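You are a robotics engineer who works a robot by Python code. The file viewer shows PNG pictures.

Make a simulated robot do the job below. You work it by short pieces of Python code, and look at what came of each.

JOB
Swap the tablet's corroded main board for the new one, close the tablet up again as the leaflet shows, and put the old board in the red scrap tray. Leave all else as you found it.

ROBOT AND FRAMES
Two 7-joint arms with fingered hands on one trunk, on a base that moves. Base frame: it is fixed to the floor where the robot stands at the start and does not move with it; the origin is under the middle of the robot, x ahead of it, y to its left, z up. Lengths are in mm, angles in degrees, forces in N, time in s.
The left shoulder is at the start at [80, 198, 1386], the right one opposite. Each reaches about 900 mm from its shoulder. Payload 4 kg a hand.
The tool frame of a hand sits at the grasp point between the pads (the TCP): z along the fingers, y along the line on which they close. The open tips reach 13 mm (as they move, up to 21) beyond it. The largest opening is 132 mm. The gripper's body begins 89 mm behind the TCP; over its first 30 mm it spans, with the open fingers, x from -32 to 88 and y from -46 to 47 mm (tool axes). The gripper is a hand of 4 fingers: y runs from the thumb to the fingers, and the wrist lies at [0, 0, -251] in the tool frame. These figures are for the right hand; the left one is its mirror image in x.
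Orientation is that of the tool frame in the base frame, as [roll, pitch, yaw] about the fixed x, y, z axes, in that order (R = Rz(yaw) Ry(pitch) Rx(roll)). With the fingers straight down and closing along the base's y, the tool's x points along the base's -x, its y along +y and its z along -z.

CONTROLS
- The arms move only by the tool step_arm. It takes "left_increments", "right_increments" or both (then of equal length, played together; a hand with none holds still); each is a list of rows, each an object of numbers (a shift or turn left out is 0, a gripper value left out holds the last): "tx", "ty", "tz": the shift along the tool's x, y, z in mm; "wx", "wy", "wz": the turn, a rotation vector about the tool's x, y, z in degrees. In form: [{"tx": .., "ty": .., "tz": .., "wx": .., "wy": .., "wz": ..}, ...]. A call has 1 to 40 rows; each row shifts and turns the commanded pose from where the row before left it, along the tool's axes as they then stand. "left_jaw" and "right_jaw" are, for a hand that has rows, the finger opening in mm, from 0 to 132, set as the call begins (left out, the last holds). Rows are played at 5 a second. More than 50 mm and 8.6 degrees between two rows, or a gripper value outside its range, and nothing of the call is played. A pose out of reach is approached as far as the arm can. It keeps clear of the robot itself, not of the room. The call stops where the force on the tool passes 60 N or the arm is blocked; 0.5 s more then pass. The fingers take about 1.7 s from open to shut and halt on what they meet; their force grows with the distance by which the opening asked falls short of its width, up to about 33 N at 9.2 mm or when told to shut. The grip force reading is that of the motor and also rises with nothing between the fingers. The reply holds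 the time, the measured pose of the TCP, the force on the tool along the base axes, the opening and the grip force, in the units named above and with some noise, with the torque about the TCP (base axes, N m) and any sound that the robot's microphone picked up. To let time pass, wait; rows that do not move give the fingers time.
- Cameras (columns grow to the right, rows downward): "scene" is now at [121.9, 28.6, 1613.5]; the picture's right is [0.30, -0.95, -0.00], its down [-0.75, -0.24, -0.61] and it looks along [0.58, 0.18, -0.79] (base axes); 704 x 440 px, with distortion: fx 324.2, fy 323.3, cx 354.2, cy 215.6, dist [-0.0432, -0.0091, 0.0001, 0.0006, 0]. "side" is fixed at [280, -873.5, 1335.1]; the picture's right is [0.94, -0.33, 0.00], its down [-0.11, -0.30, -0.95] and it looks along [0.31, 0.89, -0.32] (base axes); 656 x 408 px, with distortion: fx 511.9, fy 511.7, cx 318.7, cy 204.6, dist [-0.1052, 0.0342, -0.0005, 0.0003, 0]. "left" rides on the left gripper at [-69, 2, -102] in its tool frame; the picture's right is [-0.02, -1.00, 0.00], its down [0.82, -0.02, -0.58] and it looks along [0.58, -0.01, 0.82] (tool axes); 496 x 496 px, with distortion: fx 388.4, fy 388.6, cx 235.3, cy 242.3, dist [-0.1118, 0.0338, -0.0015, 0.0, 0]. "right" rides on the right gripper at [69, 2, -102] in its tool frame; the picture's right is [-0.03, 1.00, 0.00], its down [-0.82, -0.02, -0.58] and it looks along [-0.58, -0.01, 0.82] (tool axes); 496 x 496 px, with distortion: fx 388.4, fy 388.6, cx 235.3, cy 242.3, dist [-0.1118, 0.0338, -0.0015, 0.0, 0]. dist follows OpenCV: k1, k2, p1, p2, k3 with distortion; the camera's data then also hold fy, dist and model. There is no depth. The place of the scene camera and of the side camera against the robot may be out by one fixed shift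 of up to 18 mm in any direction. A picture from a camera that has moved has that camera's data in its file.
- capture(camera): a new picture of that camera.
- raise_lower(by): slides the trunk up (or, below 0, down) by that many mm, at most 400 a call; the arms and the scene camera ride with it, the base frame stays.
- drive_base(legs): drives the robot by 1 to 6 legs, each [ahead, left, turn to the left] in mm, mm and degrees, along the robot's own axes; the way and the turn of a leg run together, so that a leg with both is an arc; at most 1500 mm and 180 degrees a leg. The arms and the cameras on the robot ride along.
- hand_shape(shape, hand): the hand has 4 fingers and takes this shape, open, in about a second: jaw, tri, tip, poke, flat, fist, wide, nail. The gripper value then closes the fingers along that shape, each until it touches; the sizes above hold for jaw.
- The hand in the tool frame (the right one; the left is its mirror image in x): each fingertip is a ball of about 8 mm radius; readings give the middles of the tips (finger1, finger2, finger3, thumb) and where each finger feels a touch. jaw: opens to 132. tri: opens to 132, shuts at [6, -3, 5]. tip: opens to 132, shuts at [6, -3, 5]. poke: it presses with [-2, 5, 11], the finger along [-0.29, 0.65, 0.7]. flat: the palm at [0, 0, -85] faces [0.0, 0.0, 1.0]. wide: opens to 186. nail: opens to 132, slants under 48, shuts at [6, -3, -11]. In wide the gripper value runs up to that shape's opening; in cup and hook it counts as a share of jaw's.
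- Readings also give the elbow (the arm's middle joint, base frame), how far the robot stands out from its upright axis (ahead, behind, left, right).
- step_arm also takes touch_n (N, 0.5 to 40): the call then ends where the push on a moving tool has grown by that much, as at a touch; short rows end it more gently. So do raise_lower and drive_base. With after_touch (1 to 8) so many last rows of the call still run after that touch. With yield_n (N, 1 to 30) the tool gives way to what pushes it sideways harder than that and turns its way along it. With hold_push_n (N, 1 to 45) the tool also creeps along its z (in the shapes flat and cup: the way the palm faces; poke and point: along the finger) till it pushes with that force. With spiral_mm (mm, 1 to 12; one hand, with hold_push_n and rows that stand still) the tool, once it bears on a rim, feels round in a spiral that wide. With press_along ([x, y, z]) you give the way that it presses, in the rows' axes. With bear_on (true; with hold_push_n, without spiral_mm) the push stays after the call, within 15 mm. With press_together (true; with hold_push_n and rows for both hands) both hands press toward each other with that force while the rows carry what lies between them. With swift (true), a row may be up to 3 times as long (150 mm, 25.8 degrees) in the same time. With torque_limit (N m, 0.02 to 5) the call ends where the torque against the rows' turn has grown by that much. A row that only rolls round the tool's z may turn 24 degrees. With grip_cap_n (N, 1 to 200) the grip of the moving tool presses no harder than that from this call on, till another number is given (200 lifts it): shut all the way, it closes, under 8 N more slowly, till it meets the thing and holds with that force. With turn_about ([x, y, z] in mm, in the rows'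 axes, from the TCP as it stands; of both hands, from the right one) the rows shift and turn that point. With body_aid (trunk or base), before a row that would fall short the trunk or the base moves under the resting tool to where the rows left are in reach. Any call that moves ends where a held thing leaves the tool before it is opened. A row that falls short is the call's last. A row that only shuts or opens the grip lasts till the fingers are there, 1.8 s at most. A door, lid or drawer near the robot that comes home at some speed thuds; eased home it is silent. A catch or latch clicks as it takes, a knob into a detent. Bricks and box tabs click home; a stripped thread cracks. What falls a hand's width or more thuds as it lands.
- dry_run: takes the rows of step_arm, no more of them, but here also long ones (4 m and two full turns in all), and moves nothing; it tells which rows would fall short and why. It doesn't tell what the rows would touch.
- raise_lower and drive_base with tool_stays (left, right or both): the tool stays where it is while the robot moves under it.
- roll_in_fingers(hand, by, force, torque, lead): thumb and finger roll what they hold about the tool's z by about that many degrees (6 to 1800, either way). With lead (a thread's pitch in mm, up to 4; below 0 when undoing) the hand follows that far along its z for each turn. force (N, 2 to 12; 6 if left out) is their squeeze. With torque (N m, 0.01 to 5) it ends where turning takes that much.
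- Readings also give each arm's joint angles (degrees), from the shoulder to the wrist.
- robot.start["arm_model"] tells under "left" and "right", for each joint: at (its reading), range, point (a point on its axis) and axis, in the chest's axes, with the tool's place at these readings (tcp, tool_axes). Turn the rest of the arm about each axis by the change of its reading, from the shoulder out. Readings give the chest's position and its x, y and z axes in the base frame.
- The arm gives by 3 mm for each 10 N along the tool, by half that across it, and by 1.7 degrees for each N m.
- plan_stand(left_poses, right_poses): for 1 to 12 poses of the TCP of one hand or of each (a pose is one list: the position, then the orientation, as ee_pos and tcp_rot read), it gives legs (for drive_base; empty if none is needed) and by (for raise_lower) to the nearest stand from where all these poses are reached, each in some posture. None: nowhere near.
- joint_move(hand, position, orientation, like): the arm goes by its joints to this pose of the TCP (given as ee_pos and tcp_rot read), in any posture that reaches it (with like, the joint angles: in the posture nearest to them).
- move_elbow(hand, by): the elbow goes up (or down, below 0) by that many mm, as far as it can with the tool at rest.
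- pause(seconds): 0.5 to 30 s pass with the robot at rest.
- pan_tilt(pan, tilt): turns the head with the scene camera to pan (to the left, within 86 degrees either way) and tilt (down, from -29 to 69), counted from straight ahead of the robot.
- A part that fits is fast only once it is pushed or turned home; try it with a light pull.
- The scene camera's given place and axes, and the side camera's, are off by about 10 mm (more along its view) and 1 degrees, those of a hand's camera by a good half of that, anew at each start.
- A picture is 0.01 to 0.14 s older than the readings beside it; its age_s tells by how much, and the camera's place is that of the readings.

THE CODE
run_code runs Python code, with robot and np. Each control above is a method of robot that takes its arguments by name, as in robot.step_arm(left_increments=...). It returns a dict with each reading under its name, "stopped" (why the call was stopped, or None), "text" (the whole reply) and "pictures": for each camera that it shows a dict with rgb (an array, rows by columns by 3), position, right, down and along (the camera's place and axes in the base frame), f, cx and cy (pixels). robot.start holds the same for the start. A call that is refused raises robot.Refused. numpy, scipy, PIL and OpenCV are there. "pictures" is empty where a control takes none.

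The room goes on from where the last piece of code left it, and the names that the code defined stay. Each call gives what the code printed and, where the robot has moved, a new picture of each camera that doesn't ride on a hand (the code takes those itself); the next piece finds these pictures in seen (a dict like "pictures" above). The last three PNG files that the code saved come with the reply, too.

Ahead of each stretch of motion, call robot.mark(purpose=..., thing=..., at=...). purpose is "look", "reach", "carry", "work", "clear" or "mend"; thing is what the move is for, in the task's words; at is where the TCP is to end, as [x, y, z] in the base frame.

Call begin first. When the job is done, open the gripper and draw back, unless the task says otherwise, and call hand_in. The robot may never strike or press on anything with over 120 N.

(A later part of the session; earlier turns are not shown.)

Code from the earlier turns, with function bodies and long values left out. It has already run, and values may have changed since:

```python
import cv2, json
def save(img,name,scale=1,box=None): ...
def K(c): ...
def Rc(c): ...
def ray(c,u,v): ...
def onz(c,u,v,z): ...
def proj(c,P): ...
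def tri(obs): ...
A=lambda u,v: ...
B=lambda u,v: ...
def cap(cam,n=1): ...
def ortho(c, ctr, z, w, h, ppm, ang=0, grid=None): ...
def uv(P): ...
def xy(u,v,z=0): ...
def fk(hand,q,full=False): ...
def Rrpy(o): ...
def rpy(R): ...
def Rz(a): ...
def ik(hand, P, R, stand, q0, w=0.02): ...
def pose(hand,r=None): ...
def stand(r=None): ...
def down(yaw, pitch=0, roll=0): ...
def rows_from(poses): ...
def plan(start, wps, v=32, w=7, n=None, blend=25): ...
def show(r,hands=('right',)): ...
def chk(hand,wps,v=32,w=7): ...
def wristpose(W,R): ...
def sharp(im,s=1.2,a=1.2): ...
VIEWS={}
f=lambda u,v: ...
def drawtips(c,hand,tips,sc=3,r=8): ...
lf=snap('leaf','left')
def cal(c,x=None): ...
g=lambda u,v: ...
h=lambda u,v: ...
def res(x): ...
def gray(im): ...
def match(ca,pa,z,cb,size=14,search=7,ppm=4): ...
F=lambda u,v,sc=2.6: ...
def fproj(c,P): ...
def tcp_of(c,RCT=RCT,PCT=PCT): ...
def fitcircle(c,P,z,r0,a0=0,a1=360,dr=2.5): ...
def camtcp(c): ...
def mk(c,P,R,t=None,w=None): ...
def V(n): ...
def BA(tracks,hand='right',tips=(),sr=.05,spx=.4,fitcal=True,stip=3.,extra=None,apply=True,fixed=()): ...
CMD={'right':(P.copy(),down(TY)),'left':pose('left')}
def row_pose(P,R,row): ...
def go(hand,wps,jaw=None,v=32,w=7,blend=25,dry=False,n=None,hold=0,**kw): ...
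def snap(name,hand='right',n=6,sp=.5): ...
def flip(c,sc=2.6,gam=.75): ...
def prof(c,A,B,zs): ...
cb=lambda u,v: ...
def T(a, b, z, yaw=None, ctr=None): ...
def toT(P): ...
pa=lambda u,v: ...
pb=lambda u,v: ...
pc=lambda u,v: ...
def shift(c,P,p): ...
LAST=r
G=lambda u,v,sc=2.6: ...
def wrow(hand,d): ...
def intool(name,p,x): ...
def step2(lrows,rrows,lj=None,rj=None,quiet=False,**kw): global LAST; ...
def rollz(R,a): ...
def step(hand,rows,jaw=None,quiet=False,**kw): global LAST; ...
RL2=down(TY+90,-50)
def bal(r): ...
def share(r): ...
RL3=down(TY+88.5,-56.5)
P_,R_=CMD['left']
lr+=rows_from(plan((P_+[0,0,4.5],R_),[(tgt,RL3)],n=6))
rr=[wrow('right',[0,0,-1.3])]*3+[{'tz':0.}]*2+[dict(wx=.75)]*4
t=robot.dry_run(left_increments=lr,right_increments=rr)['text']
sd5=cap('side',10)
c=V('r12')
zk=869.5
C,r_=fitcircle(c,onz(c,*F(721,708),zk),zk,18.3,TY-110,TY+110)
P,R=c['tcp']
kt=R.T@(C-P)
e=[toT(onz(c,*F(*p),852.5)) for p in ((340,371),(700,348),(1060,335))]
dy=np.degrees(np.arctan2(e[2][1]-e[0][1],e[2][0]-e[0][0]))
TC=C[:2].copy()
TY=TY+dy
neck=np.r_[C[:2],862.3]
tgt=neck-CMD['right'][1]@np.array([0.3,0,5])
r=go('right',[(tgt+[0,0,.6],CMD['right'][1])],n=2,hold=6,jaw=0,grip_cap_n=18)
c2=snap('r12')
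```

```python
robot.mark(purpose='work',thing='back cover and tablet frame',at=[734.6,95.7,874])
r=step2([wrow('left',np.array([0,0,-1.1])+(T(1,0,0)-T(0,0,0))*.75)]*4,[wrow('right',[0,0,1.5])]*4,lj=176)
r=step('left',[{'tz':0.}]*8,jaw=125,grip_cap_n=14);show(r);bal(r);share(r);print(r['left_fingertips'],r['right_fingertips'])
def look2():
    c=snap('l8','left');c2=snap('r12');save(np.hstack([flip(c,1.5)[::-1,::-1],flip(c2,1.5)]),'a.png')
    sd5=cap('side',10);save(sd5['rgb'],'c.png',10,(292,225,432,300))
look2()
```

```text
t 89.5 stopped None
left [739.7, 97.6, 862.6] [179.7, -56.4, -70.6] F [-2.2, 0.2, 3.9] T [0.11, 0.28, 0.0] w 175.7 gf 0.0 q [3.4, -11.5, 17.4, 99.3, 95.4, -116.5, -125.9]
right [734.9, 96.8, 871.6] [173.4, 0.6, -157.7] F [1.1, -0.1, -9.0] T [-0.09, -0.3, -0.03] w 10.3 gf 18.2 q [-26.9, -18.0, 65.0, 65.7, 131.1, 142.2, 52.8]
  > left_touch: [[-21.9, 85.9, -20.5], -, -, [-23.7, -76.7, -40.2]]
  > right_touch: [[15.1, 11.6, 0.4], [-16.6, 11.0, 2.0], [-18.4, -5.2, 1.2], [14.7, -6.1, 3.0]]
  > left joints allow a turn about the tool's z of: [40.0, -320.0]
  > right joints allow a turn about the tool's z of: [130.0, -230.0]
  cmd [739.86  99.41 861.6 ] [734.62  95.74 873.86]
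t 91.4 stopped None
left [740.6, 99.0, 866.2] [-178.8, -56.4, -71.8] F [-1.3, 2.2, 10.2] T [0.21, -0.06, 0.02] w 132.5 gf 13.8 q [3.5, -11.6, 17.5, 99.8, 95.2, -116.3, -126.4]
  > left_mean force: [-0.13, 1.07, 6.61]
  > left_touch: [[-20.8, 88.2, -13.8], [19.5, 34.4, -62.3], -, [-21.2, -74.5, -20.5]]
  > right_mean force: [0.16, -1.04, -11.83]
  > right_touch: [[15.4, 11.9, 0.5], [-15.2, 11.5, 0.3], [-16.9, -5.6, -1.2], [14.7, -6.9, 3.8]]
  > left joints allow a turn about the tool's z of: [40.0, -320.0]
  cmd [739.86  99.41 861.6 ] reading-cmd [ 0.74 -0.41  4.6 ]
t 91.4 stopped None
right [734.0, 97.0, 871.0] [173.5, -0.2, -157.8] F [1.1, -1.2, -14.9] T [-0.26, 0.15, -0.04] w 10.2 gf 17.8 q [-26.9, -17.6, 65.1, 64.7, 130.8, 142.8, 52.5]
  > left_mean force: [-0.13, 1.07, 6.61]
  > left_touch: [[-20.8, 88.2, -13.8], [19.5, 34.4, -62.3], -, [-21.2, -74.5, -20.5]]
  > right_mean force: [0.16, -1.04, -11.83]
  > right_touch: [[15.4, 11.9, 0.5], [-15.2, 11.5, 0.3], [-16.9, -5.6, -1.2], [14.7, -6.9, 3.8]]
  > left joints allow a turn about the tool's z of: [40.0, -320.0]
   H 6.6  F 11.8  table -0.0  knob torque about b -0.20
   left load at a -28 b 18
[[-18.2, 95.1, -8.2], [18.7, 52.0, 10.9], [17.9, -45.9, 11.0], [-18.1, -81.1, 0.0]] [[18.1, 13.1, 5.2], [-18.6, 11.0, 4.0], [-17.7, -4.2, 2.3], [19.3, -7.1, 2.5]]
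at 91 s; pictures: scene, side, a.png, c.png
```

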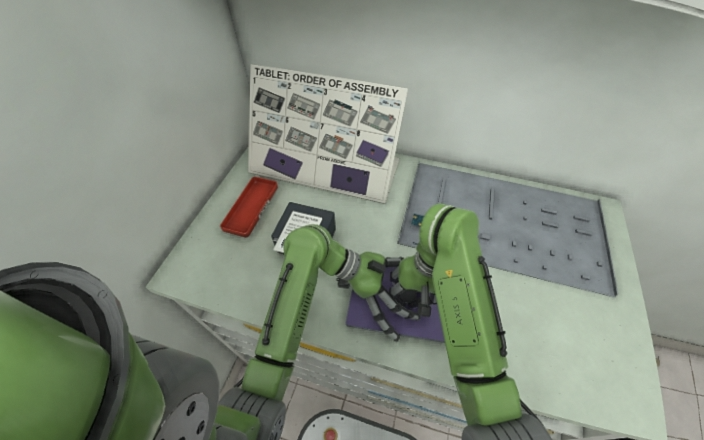

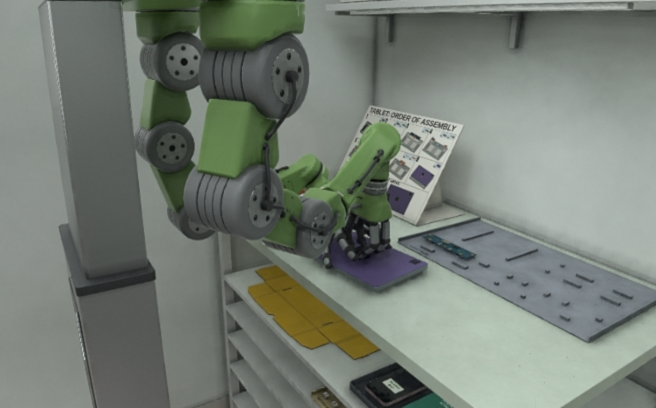

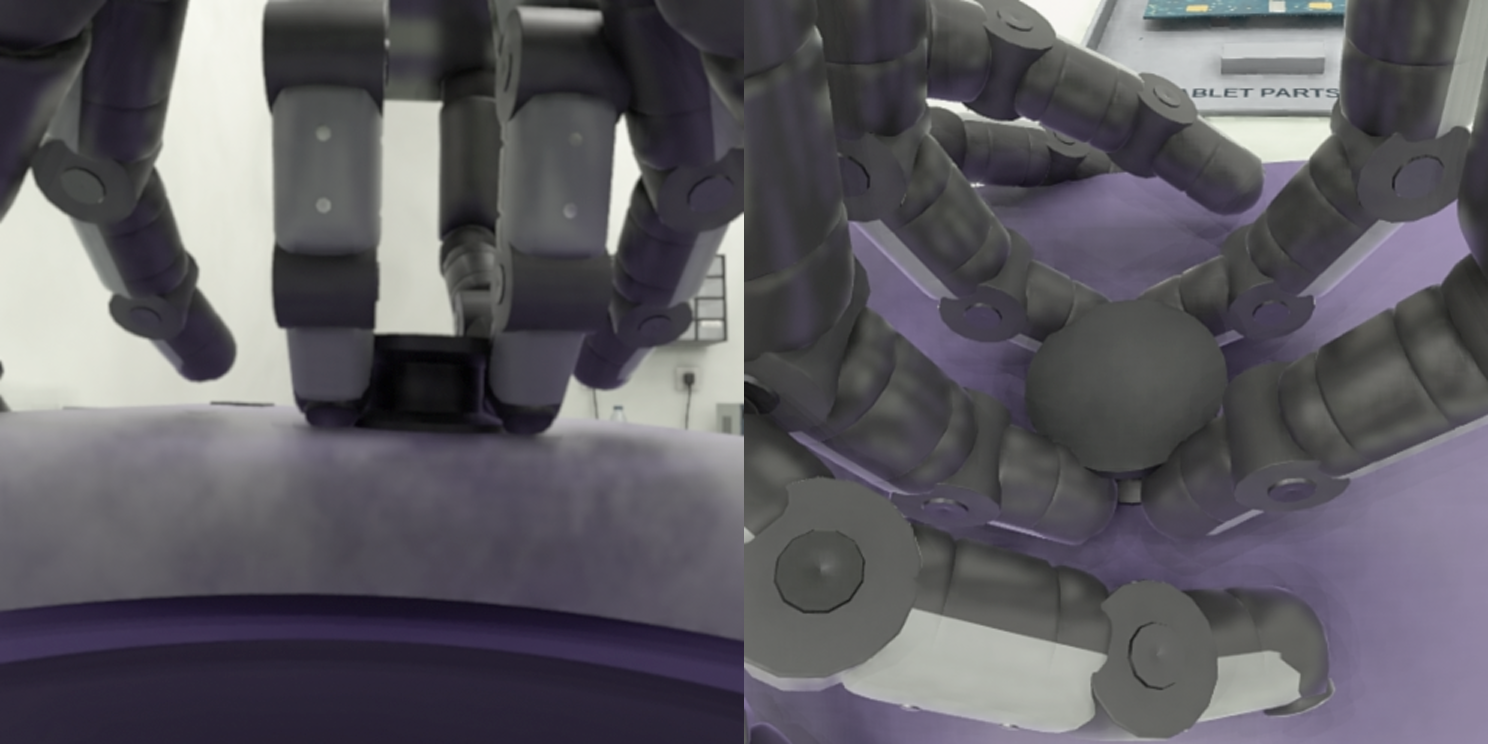

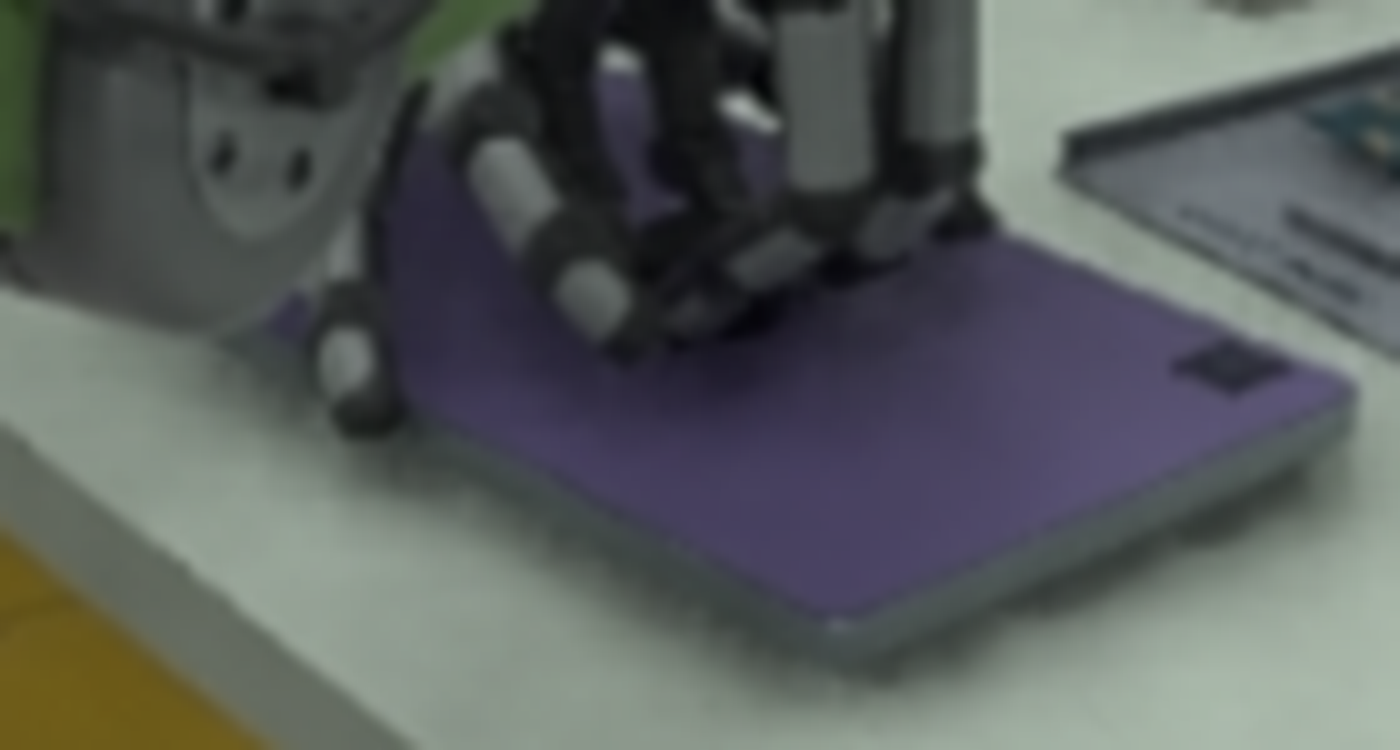

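```python
for k in range(6):
    f0=LAST['right_ft_force'][2]
    r=step2([wrow('left',[0,0,-.9])]*3+[{'tz':0.}]*2,[wrow('right',[0,0,.6])]*3,quiet=True)
    print(r['time_s'],r['stopped'],'L',r['left_ee_pos'],r['left_grip_width'],r['left_grip_force'],'R',r['right_ee_pos'],r['right_grip_width'],r['right_grip_force'])
    print([l for l in r['text'].split('\n') if 'touch' in l or 'sound' in l.lower()])
    if r['stopped']: break
    bal(r);share(r);print(r['left_fingertips'],r['right_fingertips'])
    if 'sound' in r['text'].lower() or r['right_mean force'][2]>f0+2.5 or r['right_mean force'][2]<-41: break
look2()
```

```text
92.5 None L [741.4, 99.1, 865.0] 133.1 13.7 R [734.1, 96.8, 870.6] 10.2 18.1
['left_touch: [[-21.0, 87.8, -13.9], [20.4, 35.1, -63.4], -, [-20.9, -73.8, -20.8]]', 'right_touch: [[14.8, 12.2, 0.6], [-14.7, 11.9, 0.0], [-16.9, -5.4, -2.5], [14.8, -7.1, 3.6]]']
   H 14.5  F 19.3  table 0.4  knob torque about b -0.29
   left load at a -21 b 5
[[-17.7, 95.0, -8.9], [17.7, 53.1, 11.6], [18.4, -44.9, 11.4], [-17.1, -82.3, -0.4]] [[18.1, 13.1, 5.2], [-18.6, 11.0, 4.0], [-17.7, -4.2, 2.3], [19.1, -6.7, 2.5]]
93.6 None L [741.6, 98.9, 864.5] 131.2 14.0 R [734.2, 96.5, 870.8] 10.1 18.1
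['left_touch: [[-21.1, 88.1, -15.4], [19.7, 35.0, -63.6], -, [-21.0, -73.1, -21.5]]', 'right_touch: [[14.5, 11.8, 1.6], [-15.3, 12.0, -0.8], [-15.6, -4.8, -1.7], [15.3, -6.2, 2.7]]']
   H 20.1  F 23.9  table 1.4  knob torque about b -0.31
   left load at a -23 b -2
[[-18.7, 95.8, -8.0], [17.8, 49.1, 9.8], [18.4, -44.9, 11.4], [-17.1, -82.3, -0.4]] [[17.9, 12.0, 5.2], [-18.6, 11.0, 4.0], [-17.7, -4.2, 2.3], [19.1, -6.7, 2.5]]
94.7 None L [742.1, 98.2, 864.7] 131.2 14.1 R [734.1, 96.6, 871.0] 10.0 17.9
['left_touch: [[-20.2, 89.2, -16.6], [21.0, 34.9, -63.6], -, [-20.2, -73.3, -22.6]]', 'right_touch: [[14.9, 11.5, 0.7], [-15.5, 12.4, 0.0], [-16.3, -5.5, -1.2], [14.9, -7.1, 3.5]]']
   H 25.5  F 28.0  table 2.7  knob torque about b -0.32
   left load at a -24 b -6
[[-18.7, 95.8, -8.0], [17.8, 49.1, 9.8], [18.4, -44.9, 11.4], [-17.1, -82.9, -0.8]] [[17.9, 12.0, 5.2], [-18.0, 12.4, 4.2], [-17.7, -4.2, 2.3], [19.2, -7.3, 2.9]]
95.8 None L [741.5, 99.2, 863.5] 131.3 13.7 R [734.1, 96.5, 871.2] 9.3 18.3
['left_touch: [[-20.4, 89.5, -18.5], [21.5, 34.9, -64.5], -, [-19.6, -73.0, -23.7]]', 'right_touch: [[15.7, 12.2, 0.7], [-14.9, 12.1, 0.0], [-15.9, -5.4, -2.2], [15.2, -6.8, 2.0]]']
   H 30.9  F 32.3  table 3.8  knob torque about b -0.25
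   left load at a -24 b -10
[[-18.7, 95.8, -8.0], [17.8, 49.1, 9.8], [18.4, -44.9, 11.4], [-16.1, -83.2, -1.6]] [[17.9, 12.0, 5.2], [-18.0, 12.4, 4.2], [-17.7, -4.2, 2.3], [19.2, -7.3, 2.9]]
96.9 None L [741.6, 100.1, 861.6] 131.7 13.7 R [734.1, 96.5, 871.4] 8.9 18.0
['left_touch: [[-20.5, 89.2, -18.6], [20.3, 35.2, -64.1], -, [-20.3, -72.8, -23.8]]', 'right_touch: [[15.1, 12.8, 1.0], [-14.7, 12.0, -0.6], [-15.6, -6.3, -2.1], [15.1, -6.5, 1.2]]']
   H 36.6  F 35.9  table 5.9  knob torque about b -0.17
   left load at a -24 b -11
[[-18.1, 96.4, -9.7], [17.8, 49.1, 9.8], [18.4, -44.9, 11.4], [-16.1, -83.2, -1.6]] [[17.9, 12.0, 5.2], [-18.0, 12.4, 4.2], [-18.0, -5.9, 2.4], [19.2, -7.3, 2.9]]
98.0 None L [741.1, 99.7, 861.7] 131.9 14.1 R [734.0, 96.8, 871.5] 8.6 17.7
['left_touch: [[-20.3, 89.1, -20.6], [21.2, 35.1, -64.6], -, [-20.0, -72.9, -23.3]]', 'right_touch: [[14.8, 11.4, 1.9], [-15.5, 12.4, 1.2], [-16.0, -6.4, -2.2], [14.3, -6.5, 1.1]]']
   H 42.3  F 40.0  table 7.5  knob torque about b -0.21
   left load at a -24 b -14
[[-18.1, 96.4, -9.7], [17.8, 49.1, 9.8], [18.4, -44.9, 11.4], [-16.1, -83.2, -1.6]] [[17.9, 12.0, 5.2], [-18.0, 12.4, 4.2], [-18.0, -5.9, 2.4], [19.2, -7.3, 2.9]]
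at 98 s; pictures: scene, side, a.png, c.png
```

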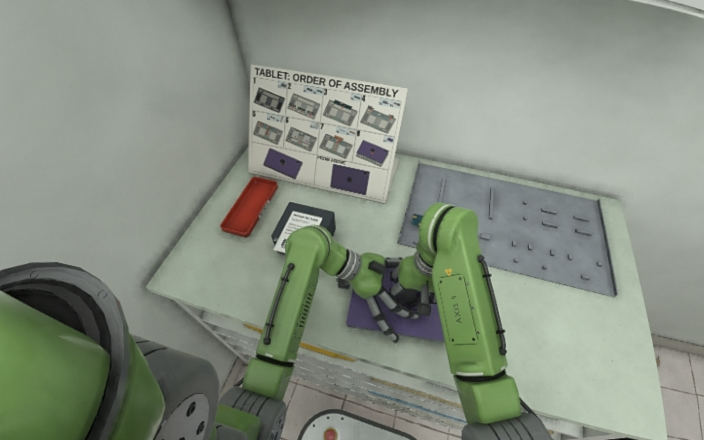

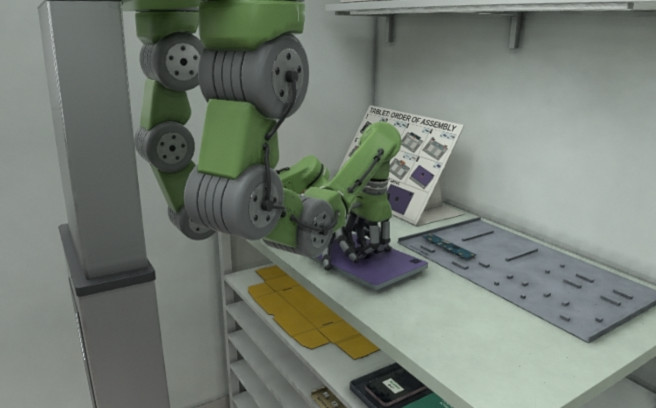

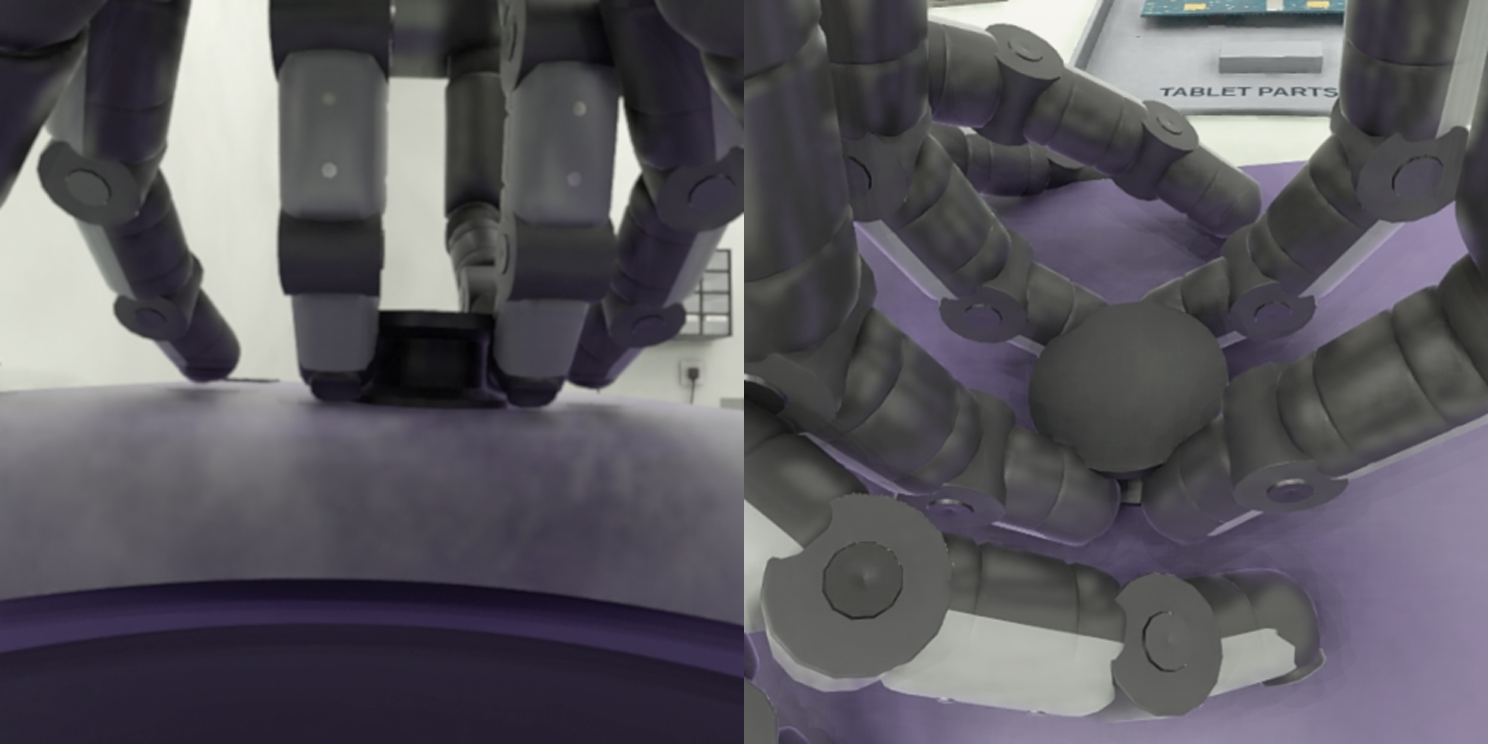

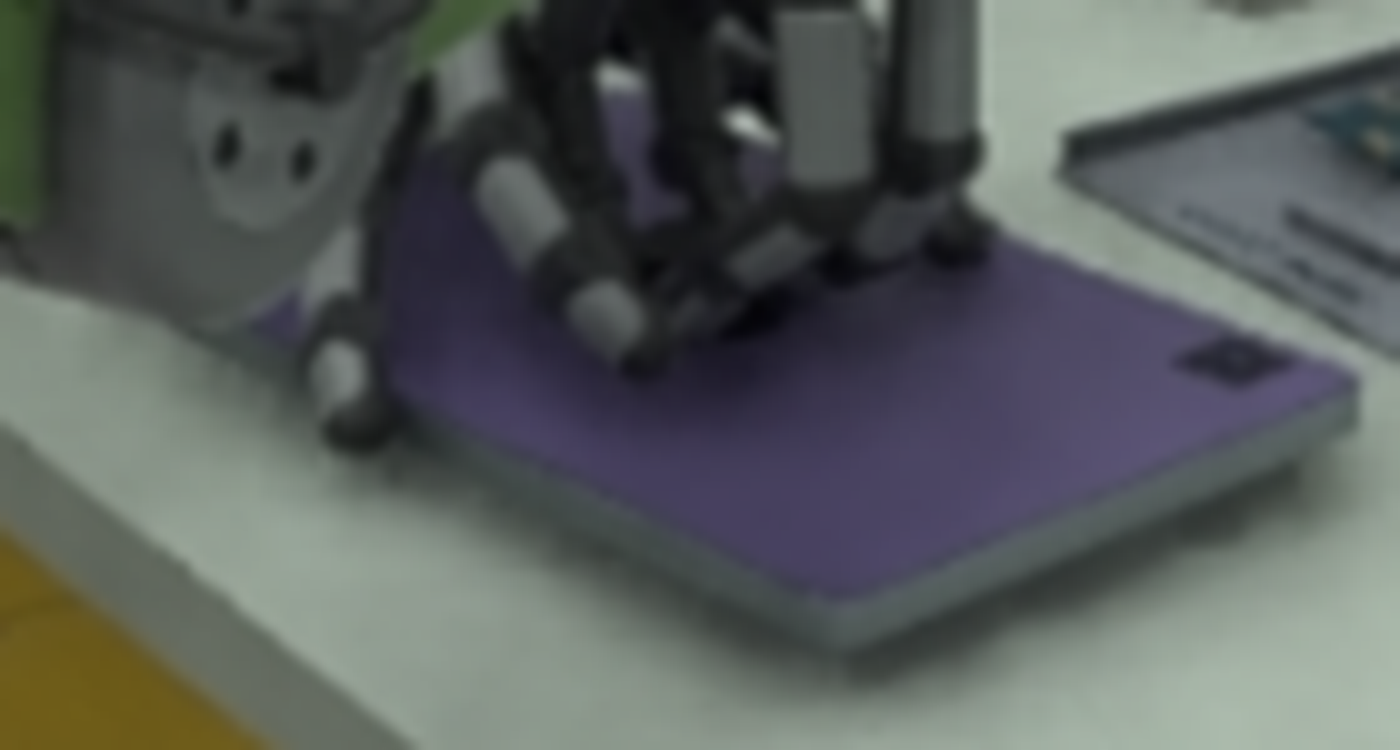

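```python
def rep(r):
    print(r['time_s'],r['stopped'],'L',r['left_ee_pos'],r['left_ft_force'],r['left_grip_force'],'R',r['right_ee_pos'],r['right_ft_force'],r['right_grip_width'],r['right_grip_force'])
    print([l for l in r['text'].split('\n') if 'touch' in l or 'sound' in l.lower()])
    if not r['stopped']: bal(r);share(r);print(r['left_fingertips'],r['right_fingertips'])
da=T(1,0,0)-T(0,0,0)
for k in range(3):
    f0=LAST['right_ft_force'][2]
    if k<2: r=step2([{'tz':0.}]*5,[dict(wx=-1.2,**wrow('right',da*.3+[0,0,.2]))]*3,quiet=True)
    else: r=step2([wrow('left',[0,0,-.7])]*3+[{'tz':0.}]*2,[wrow('right',[0,0,.7])]*3,quiet=True)
    rep(r)
    if r['stopped'] or 'sound' in r['text'].lower() or r['right_mean force'][2]>f0+5 or r['right_mean force'][2]<-46: break
look2()
```

```text
99.1 None L [741.4, 99.2, 861.6] [-7.6, -6.7, 41.9] 13.6 R [733.8, 95.5, 872.3] [8.0, 7.3, -40.6] 8.4 18.6
['left_touch: [[-19.8, 88.9, -21.1], [23.2, 35.2, -63.9], [13.6, -49.2, 19.6], [-19.6, -73.1, -25.1]]', 'right_touch: [[14.8, 11.1, 2.1], [-13.4, 11.8, 2.0], [-16.2, -6.7, -1.9], [14.9, -7.0, 0.8]]']
   H 41.7  F 39.9  table 7.0  knob torque about b -0.30
   left load at a -27 b -14
[[-17.8, 98.2, -9.8], [18.7, 48.2, 10.2], [18.4, -45.0, 12.0], [-16.1, -83.2, -1.6]] [[17.9, 12.0, 5.2], [-18.9, 12.0, 5.2], [-18.0, -5.9, 2.4], [19.2, -7.3, 2.9]]
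100.2 None L [743.4, 99.5, 861.7] [-7.5, -6.6, 41.7] 13.9 R [733.6, 95.3, 872.8] [5.5, 8.6, -42.0] 7.7 18.3
['left_touch: [[-19.8, 90.1, -21.3], -, [14.4, -48.4, 19.4], [-20.0, -72.1, -25.1]]', 'right_touch: [[14.6, 11.0, 2.3], [-14.6, 12.1, 2.7], [-15.7, -5.5, -1.8], [15.1, -6.8, 2.4]]']
   H 41.9  F 42.2  table 4.9  knob torque about b -0.34
   left load at a -26 b -16
[[-17.8, 98.2, -9.8], [18.3, 47.2, 11.4], [18.4, -45.0, 12.0], [-16.1, -83.2, -1.6]] [[17.7, 14.1, 6.4], [-18.9, 12.0, 5.2], [-18.0, -5.9, 2.4], [19.2, -7.3, 2.9]]
101.3 None L [742.7, 99.3, 860.5] [-9.2, -8.5, 48.1] 13.8 R [734.1, 95.5, 872.8] [7.7, 9.2, -46.9] 7.6 18.2
['left_touch: [[-19.2, 90.2, -20.9], -, [14.0, -48.4, 20.3], [-20.1, -71.7, -25.1]]', 'right_touch: [[15.1, 11.7, 3.0], [-15.1, 11.0, 3.3], [-16.0, -5.9, -2.1], [15.2, -5.9, 0.5]]']
   H 47.3  F 47.0  table 5.5  knob torque about b -0.34
   left load at a -23 b -15
[[-17.8, 99.2, -11.0], [18.3, 47.2, 11.4], [17.9, -43.1, 10.3], [-16.1, -83.2, -1.6]] [[17.2, 12.1, 5.9], [-18.9, 12.0, 5.2], [-18.0, -5.9, 2.4], [19.2, -7.3, 2.9]]
at 101 s; pictures: scene, side, a.png, c.png
```

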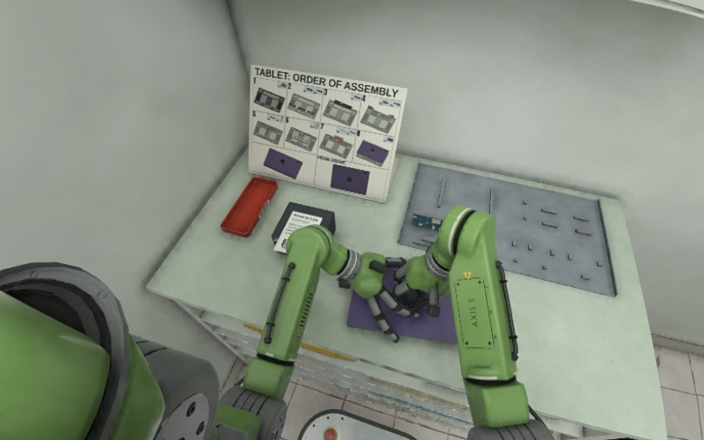

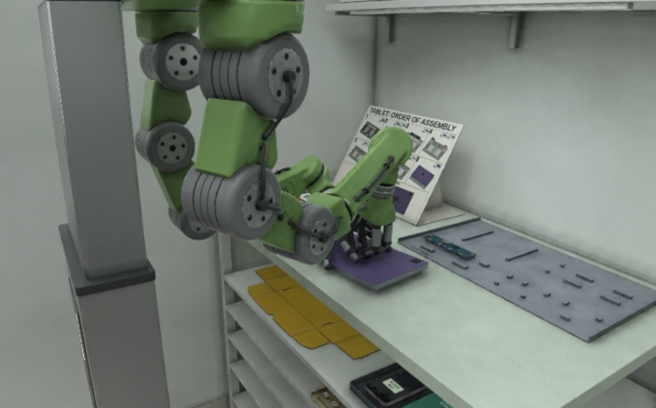

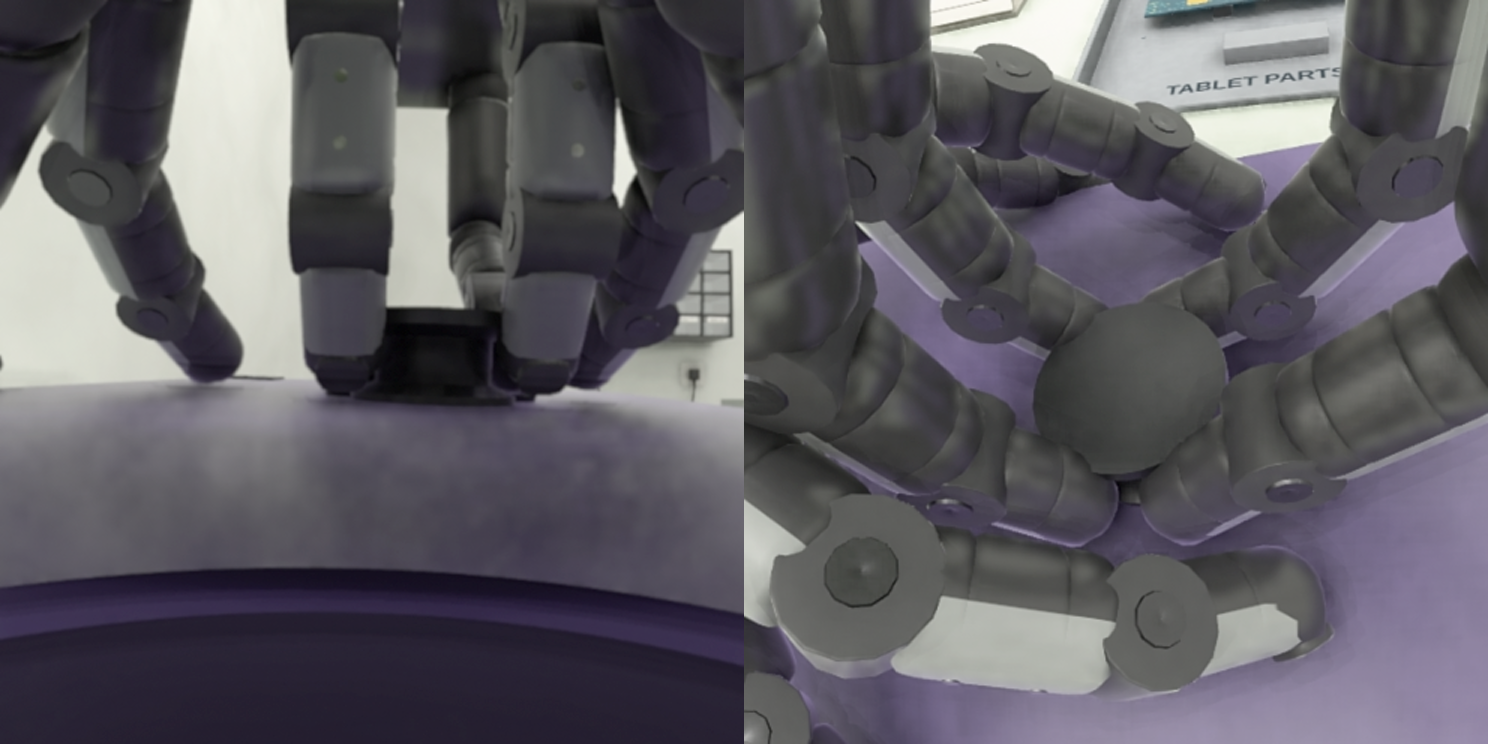

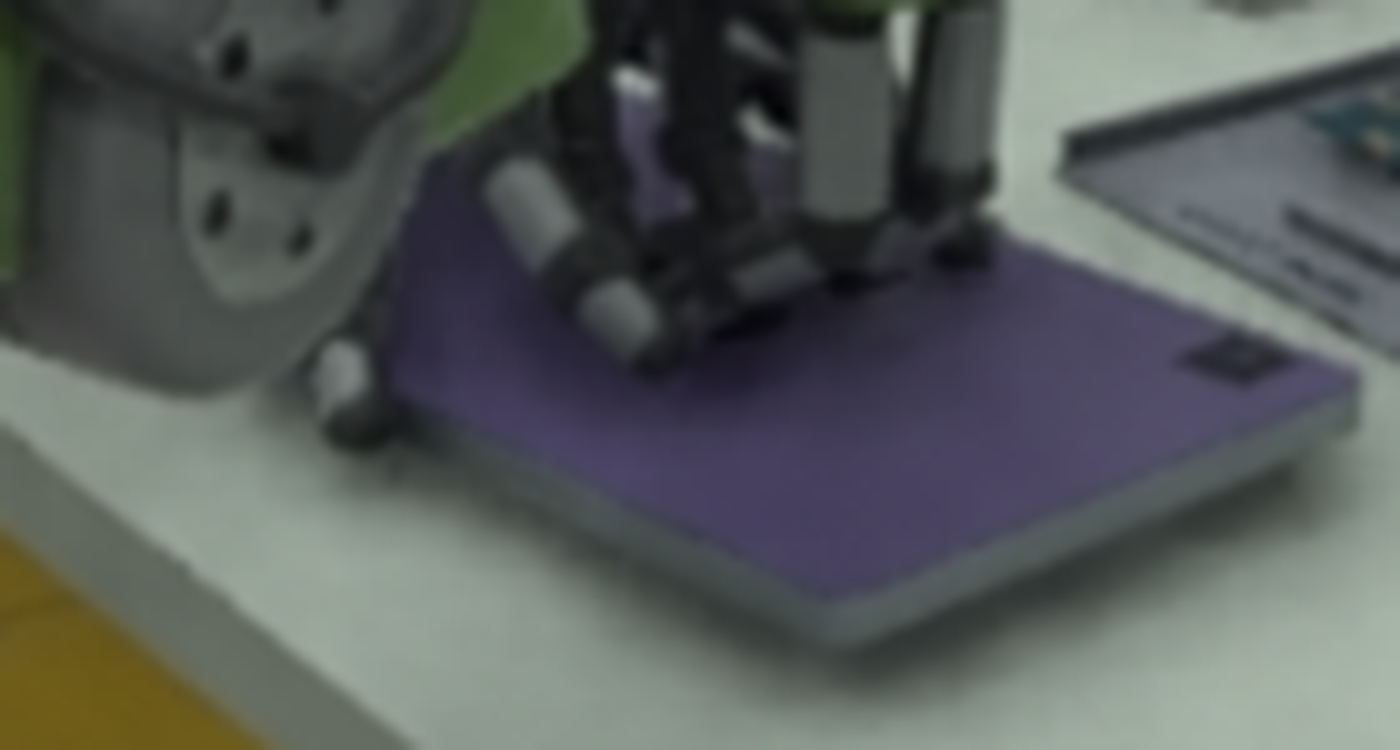

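```python
robot.mark(purpose='mend',thing='tablet',at=[734.6,95.7,870])
print(CMD['left'][0],CMD['right'][0])
tl=np.array([CMD['left'][0][0],CMD['left'][0][1],866.]);tr=np.array([734.6,95.7,870.5])
lr=rows_from(plan(CMD['left'],[(tl,CMD['left'][1])],n=6))+[{'tz':0.}]*2
rr=rows_from(plan(CMD['right'],[(tr,down(22.3,0,-7))],n=6))
print(rpy(CMD['right'][1]),rpy(down(22.3,0,-7)),rpy(down(22.3,0,7)))
```

```text
[739.86  99.41 843.3 ] [735.17  94.   887.92]
[ 165.8    0.  -157.7] [-173.     0.  -157.7] [ 173.     0.  -157.7]
at 101 s; pictures: none, as the robot has not moved
```

```python
print(rpy(CMD['right'][1]), rpy(down(22.3)))
lr=rows_from(plan(CMD['left'],[((741.5,99.4,864.0),CMD['left'][1])],n=6))
rr=rows_from(plan(CMD['right'],[((734.6,95.7,871.5),down(22.3,0,7))],n=6))
print(lr,rr)
```

```text
[ 165.8    0.  -157.7] [-180.     0.  -157.7]
[{'tx': 1.3172908456122163, 'ty': -0.11574699189792097, 'tz': -0.822611733563041, 'wx': 0.0, 'wy': 0.0, 'wz': 0.0}, {'tx': 3.0736786397617637, 'ty': -0.2700763144284092, 'tz': -1.9194273783137377, 'wx': 0.0, 'wy': 0.0, 'wz': 0.0}, {'tx': 4.390969485373952, 'ty': -0.3858233063262276, 'tz': -2.7420391118768213, 'wx': 0.0, 'wy': 0.0, 'wz': 0.0}, {'tx': 4.390969485373959, 'ty': -0.38582330632622286, 'tz': -2.74203911187681, 'wx': 0.0, 'wy': 0.0, 'wz': 0.0}, {'tx': 3.0736786397617637, 'ty': -0.2700763144284092, 'tz': -1.9194273783137377, 'wx': 0.0, 'wy': 0.0, 'wz': 0.0}, {'tx': 1.3172908456122163, 'ty': -0.11574699189792097, 'tz': -0.822611733563041, 'wx': 0.0, 'wy': 0.0, 'wz': 0.0}] [{'tx': -0.008982153478700588, 'ty': -0.1722987469052999, 'tz': 1.2270820049835087, 'wx': 0.539999999999998, 'wy': 3.211889253218323e-17, 'wz': 6.498629300994301e-16}, {'tx': -0.020958358116827808, 'ty': -0.37502801092173643, 'tz': 2.8668531736045755,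 'wx': 1.2599999999999998, 'wy': -4.611023962378455e-16, 'wz': -8.178495310856536e-16}, {'tx': -0.02994051159552839, 'ty': -0.44556716882328007, 'tz': 4.10629516172091, 'wx': 1.8000000000000005, 'wy': -2.9316431795441763e-16, 'wz': 2.7623635818082435e-15}, {'tx': -0.029940511595523012, 'ty': -0.3163654602939883, 'tz': 4.118264555931252, 'wx': 1.7999999999999998, 'wy': 3.8868996535515915e-16, 'wz': 2.2026530079796545e-15}, {'tx': -0.0209583581168278, 'ty': -0.1307960760754107, 'tz': 2.8883188041602703, 'wx': 1.2599999999999987, 'wy': -5.637331442822555e-16, 'wz': 6.944978258252404e-16}, {'tx': -0.008982153478700584, 'ty': -0.02882233787351063, 'tz': 1.2387842338272588, 'wx': 0.5399999999999999, 'wy': 1.4357265984225917e-17, 'wz': 9.917413504573979e-16}]
at 101 s; pictures: none, as the robot has not moved
```

```python
robot.mark(purpose='mend',thing='back cover',at=[734.6,95.7,871.5])
r=step2(lr+[{'tz':0.}]*3,rr+[{'tz':0.}]*3)
print(r['text'][:1500])
look2()
```

```text
t 103.2 stopped None
left [742.8, 99.0, 867.2] [-179.3, -56.5, -71.4] F [-3.5, 0.4, 7.5] T [0.1, -0.09, 0.09] w 131.1 gf 13.9 q [3.6, -11.4, 17.7, 99.2, 95.5, -116.6, -126.1]
right [734.7, 96.9, 871.6] [172.7, -0.1, -157.7] F [3.3, -1.2, -10.0] T [0.04, 0.32, -0.08] w 8.7 gf 17.6 q [-26.5, -17.2, 64.4, 65.3, 131.3, 142.9, 52.3]
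  > left_mean force: [-3.07, 0.49, 7.74]
  > left_touch: [[-20.9, 88.2, -13.5], [19.2, 36.3, -60.8], -, [-21.6, -74.1, -19.4]]
  > right_mean force: [2.31, -0.42, -10.83]
  > right_touch: [[15.5, 11.0, 0.1], [-15.8, 10.9, 2.0], [-17.8, -4.6, -0.8], [15.8, -5.9, 1.6]]
  > left joints allow a turn about the tool's z of: [40.0, -320.0]
  > right joints allow a turn about the tool's z of: [130.0, -230.0]
  cmd [741.5  99.4 864. ] [734.6  95.7 871.5]
time_s: 103.2
left_ee_pos: [742.8, 99.0, 867.2]
left_tcp_rot: [-179.3, -56.5, -71.4]
left_ft_force: [-3.5, 0.4, 7.5]
left_mean force: [-3.07, 0.49, 7.74]
left_ft_torque: [0.1, -0.09, 0.09]
left_grip_width: 131.1
left_grip_force: 13.9
left_shape: wide
left_fingertips: [[-18.7, 96.3, -9.4], [18.3, 48.0, 10.9], [18.1, -44.9, 12.8], [-18.2, -81.7, -0.2]]
left_touch: [[-20.9, 88.2, -13.5], [19.2, 36.3, -60.8], -, [-21.6, -74.1, -19.4]]
left_joint angles: [3.6, -11.4, 17.7, 99.2, 95.5, -116.6, -126.1]
left_elbow: [380.3, 218.5, 956.6]
right_ee_pos: [734.7, 96.9, 871.6]
right_tcp_rot: [172.7, -0.1, -157.7]
right_ft_force: [3.3, -1.2, -10.0]
right_mean force: [2.31, -0.42, -10.83]
right_ft_torque: [0.04, 0.32, -0.08]
right_grip_width: 8.7
right_grip_force: 17.6
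right_shape: jaw
right_fingertips: [[17.8, 11.0, 5.6], [-18.2, 10.5, 3.0], [-17.3, -5.2, 1.7], [18.5, -6.3, 2.6]]
right_touch: [[15.5, 11.0, 0.1], [-15.8, 10.9, 2.0], [-17.8, -4.6, -0.8], [15.8, -5.9, 1.6]]
right_joint angles: [-26.5, -17.2, 64.4, 65.3, 131.3, 142.9, 52.3]
right_elbow: [514.4, -115.8, 1039.2]
left joints allow a turn about the tool's z of: [40.0, -320.0]
right joints allow a turn about the tool's z of: [130.0, -230.0]
trunk travel left (down, up): [-696.0, 144.0]
robot x, y, heading: [319.0, 3.3, 11.5]
stands out: [526.0, 275.0, 275.0, 296.0]
chest position: [320.0, 4.8, 1287.6]
chest axes: [[0.9802, 0.198, -0.0019], [-0.198, 0.9802, -0.0004], [0.0018, 0.0008, 1.0]]
head pan, tilt: [17.4, 52.2]
at 103 s; pictures: scene, side, a.png, c.png
```

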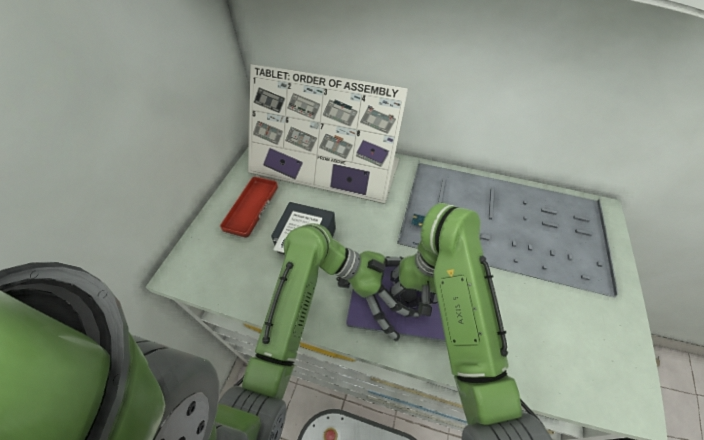

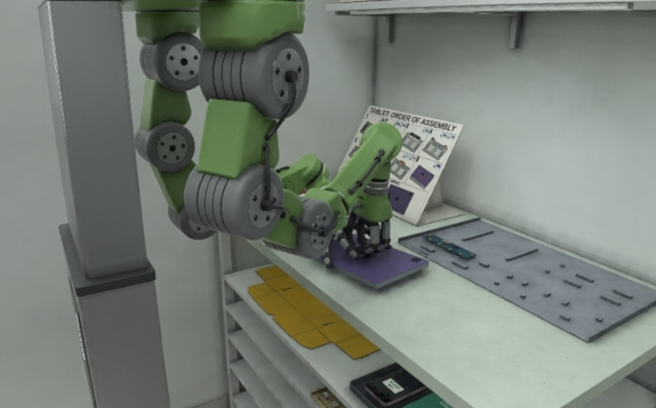

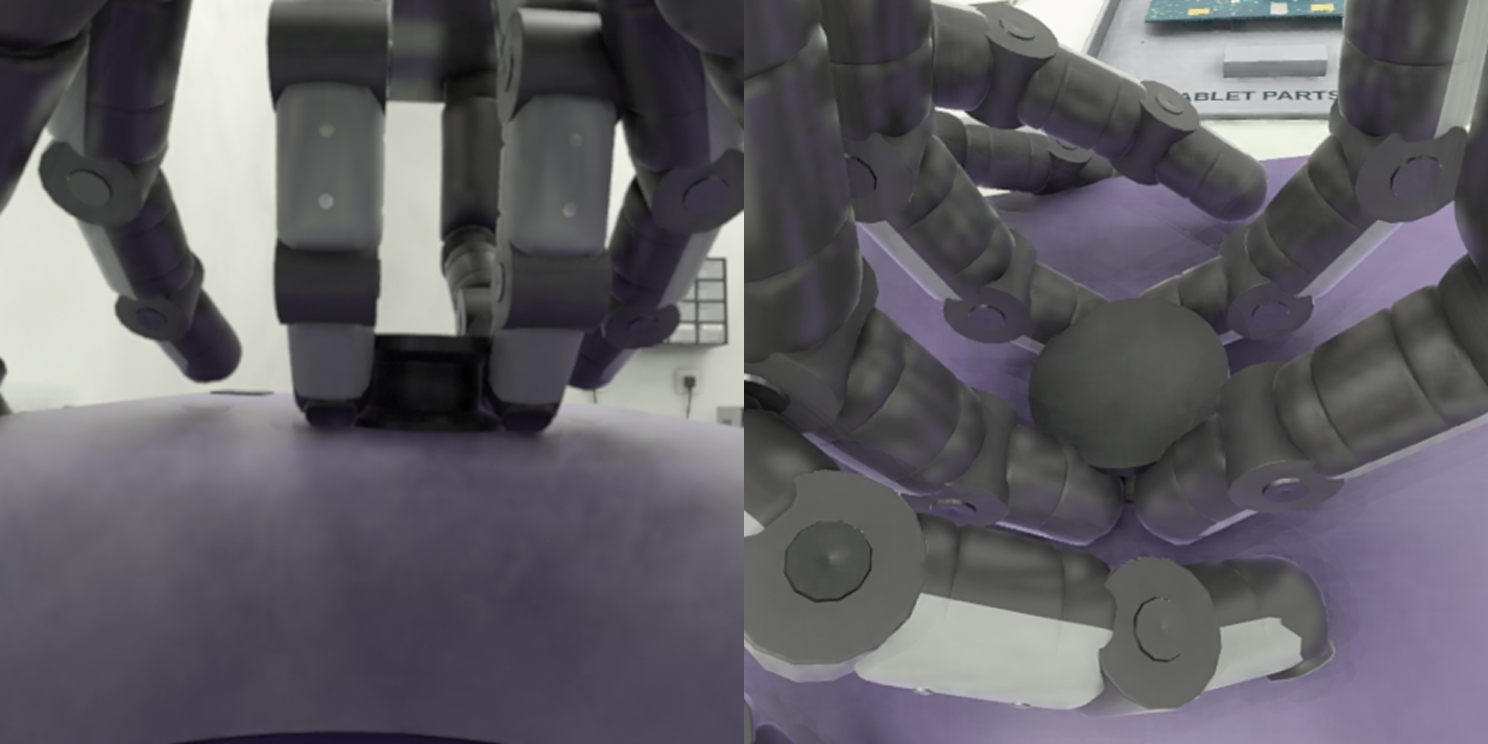

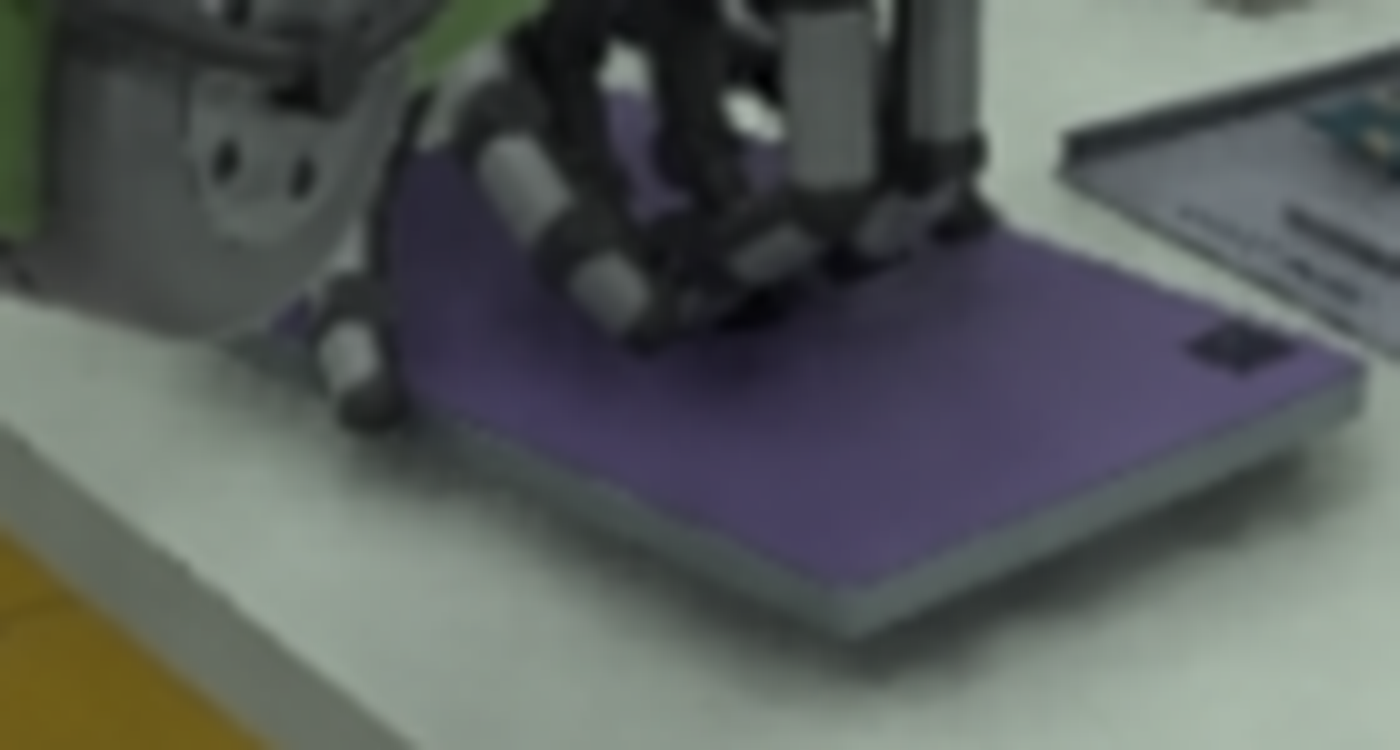

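```python
print(list(VIEWS))
pics=[(k,v) for k,v in globals().items() if isinstance(v,dict) and 'rgb' in v]
print([k for k,v in pics])
allp=[(k,v) for k,v in pics if v['rgb'].shape[0]==496]+[('V:'+k,v) for k,v in VIEWS.items()]
tiles=[]
for k,v in allp:
    im=cv2.resize(v['rgb'],(200,200),interpolation=cv2.INTER_AREA).copy();cv2.putText(im,k,(3,15),0,0.5,(255,255,0),1);tiles.append(im)
while len(tiles)%8:tiles.append(np.zeros((200,200,3),np.uint8))
save(np.vstack([np.hstack(tiles[i:i+8]) for i in range(0,len(tiles),8)]),'a.png')
```

```text
['r1', 'leaf', 'r0', 'r2', 'r3', 'r4', 'r5', 'cov_grip', 'r6', 'l1', 'l2', 'l3', 'r7', 'l4', 'r8', 'l5', 'r9', 'l6', 'r10', 'l7', 'r11', 'l8', 'r12']
['sc', 'sd', 'rc', 'lc', 'sc1', 'rc1', 'lf', 'r0', 'sc2', 'sd2', 'c', 'c2', 'sd3', 'sc3', 'scb', 'sdb', 'sc3b', 'sc4', 'sd4', 'sd5']
at 103 s; pictures: a.png
```

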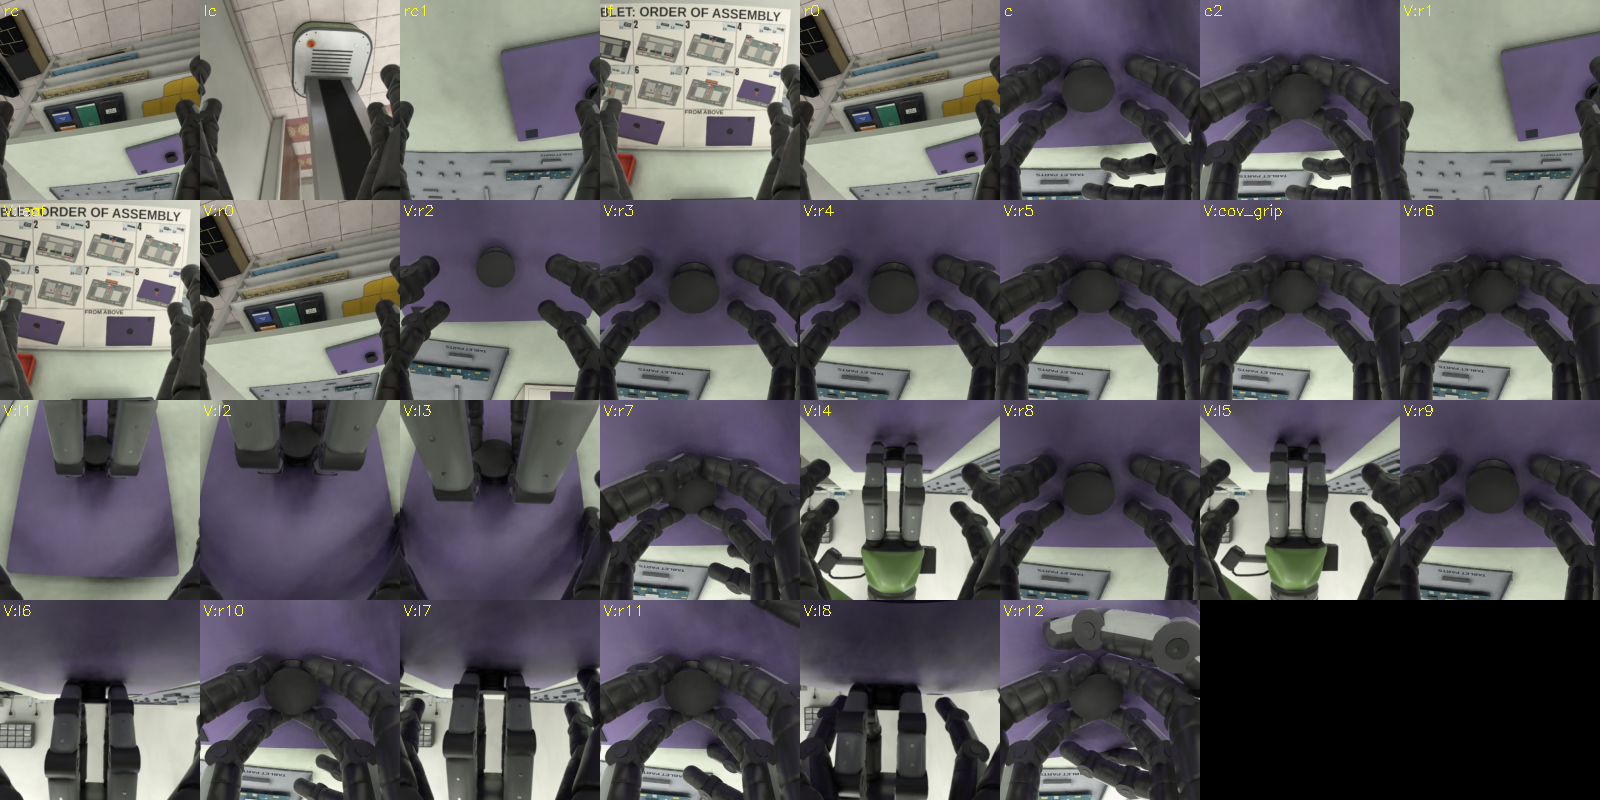

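```python
save(sharp(lf['rgb']),'a.png',3.2,(0,10,496,380))
save(sharp(VIEWS['r1']['rgb'][::-1,::-1]),'b.png',2.8)
save(sharp(VIEWS['l1']['rgb']),'c.png',2.8)
```

```text
at 103 s; pictures: a.png, b.png, c.png
```

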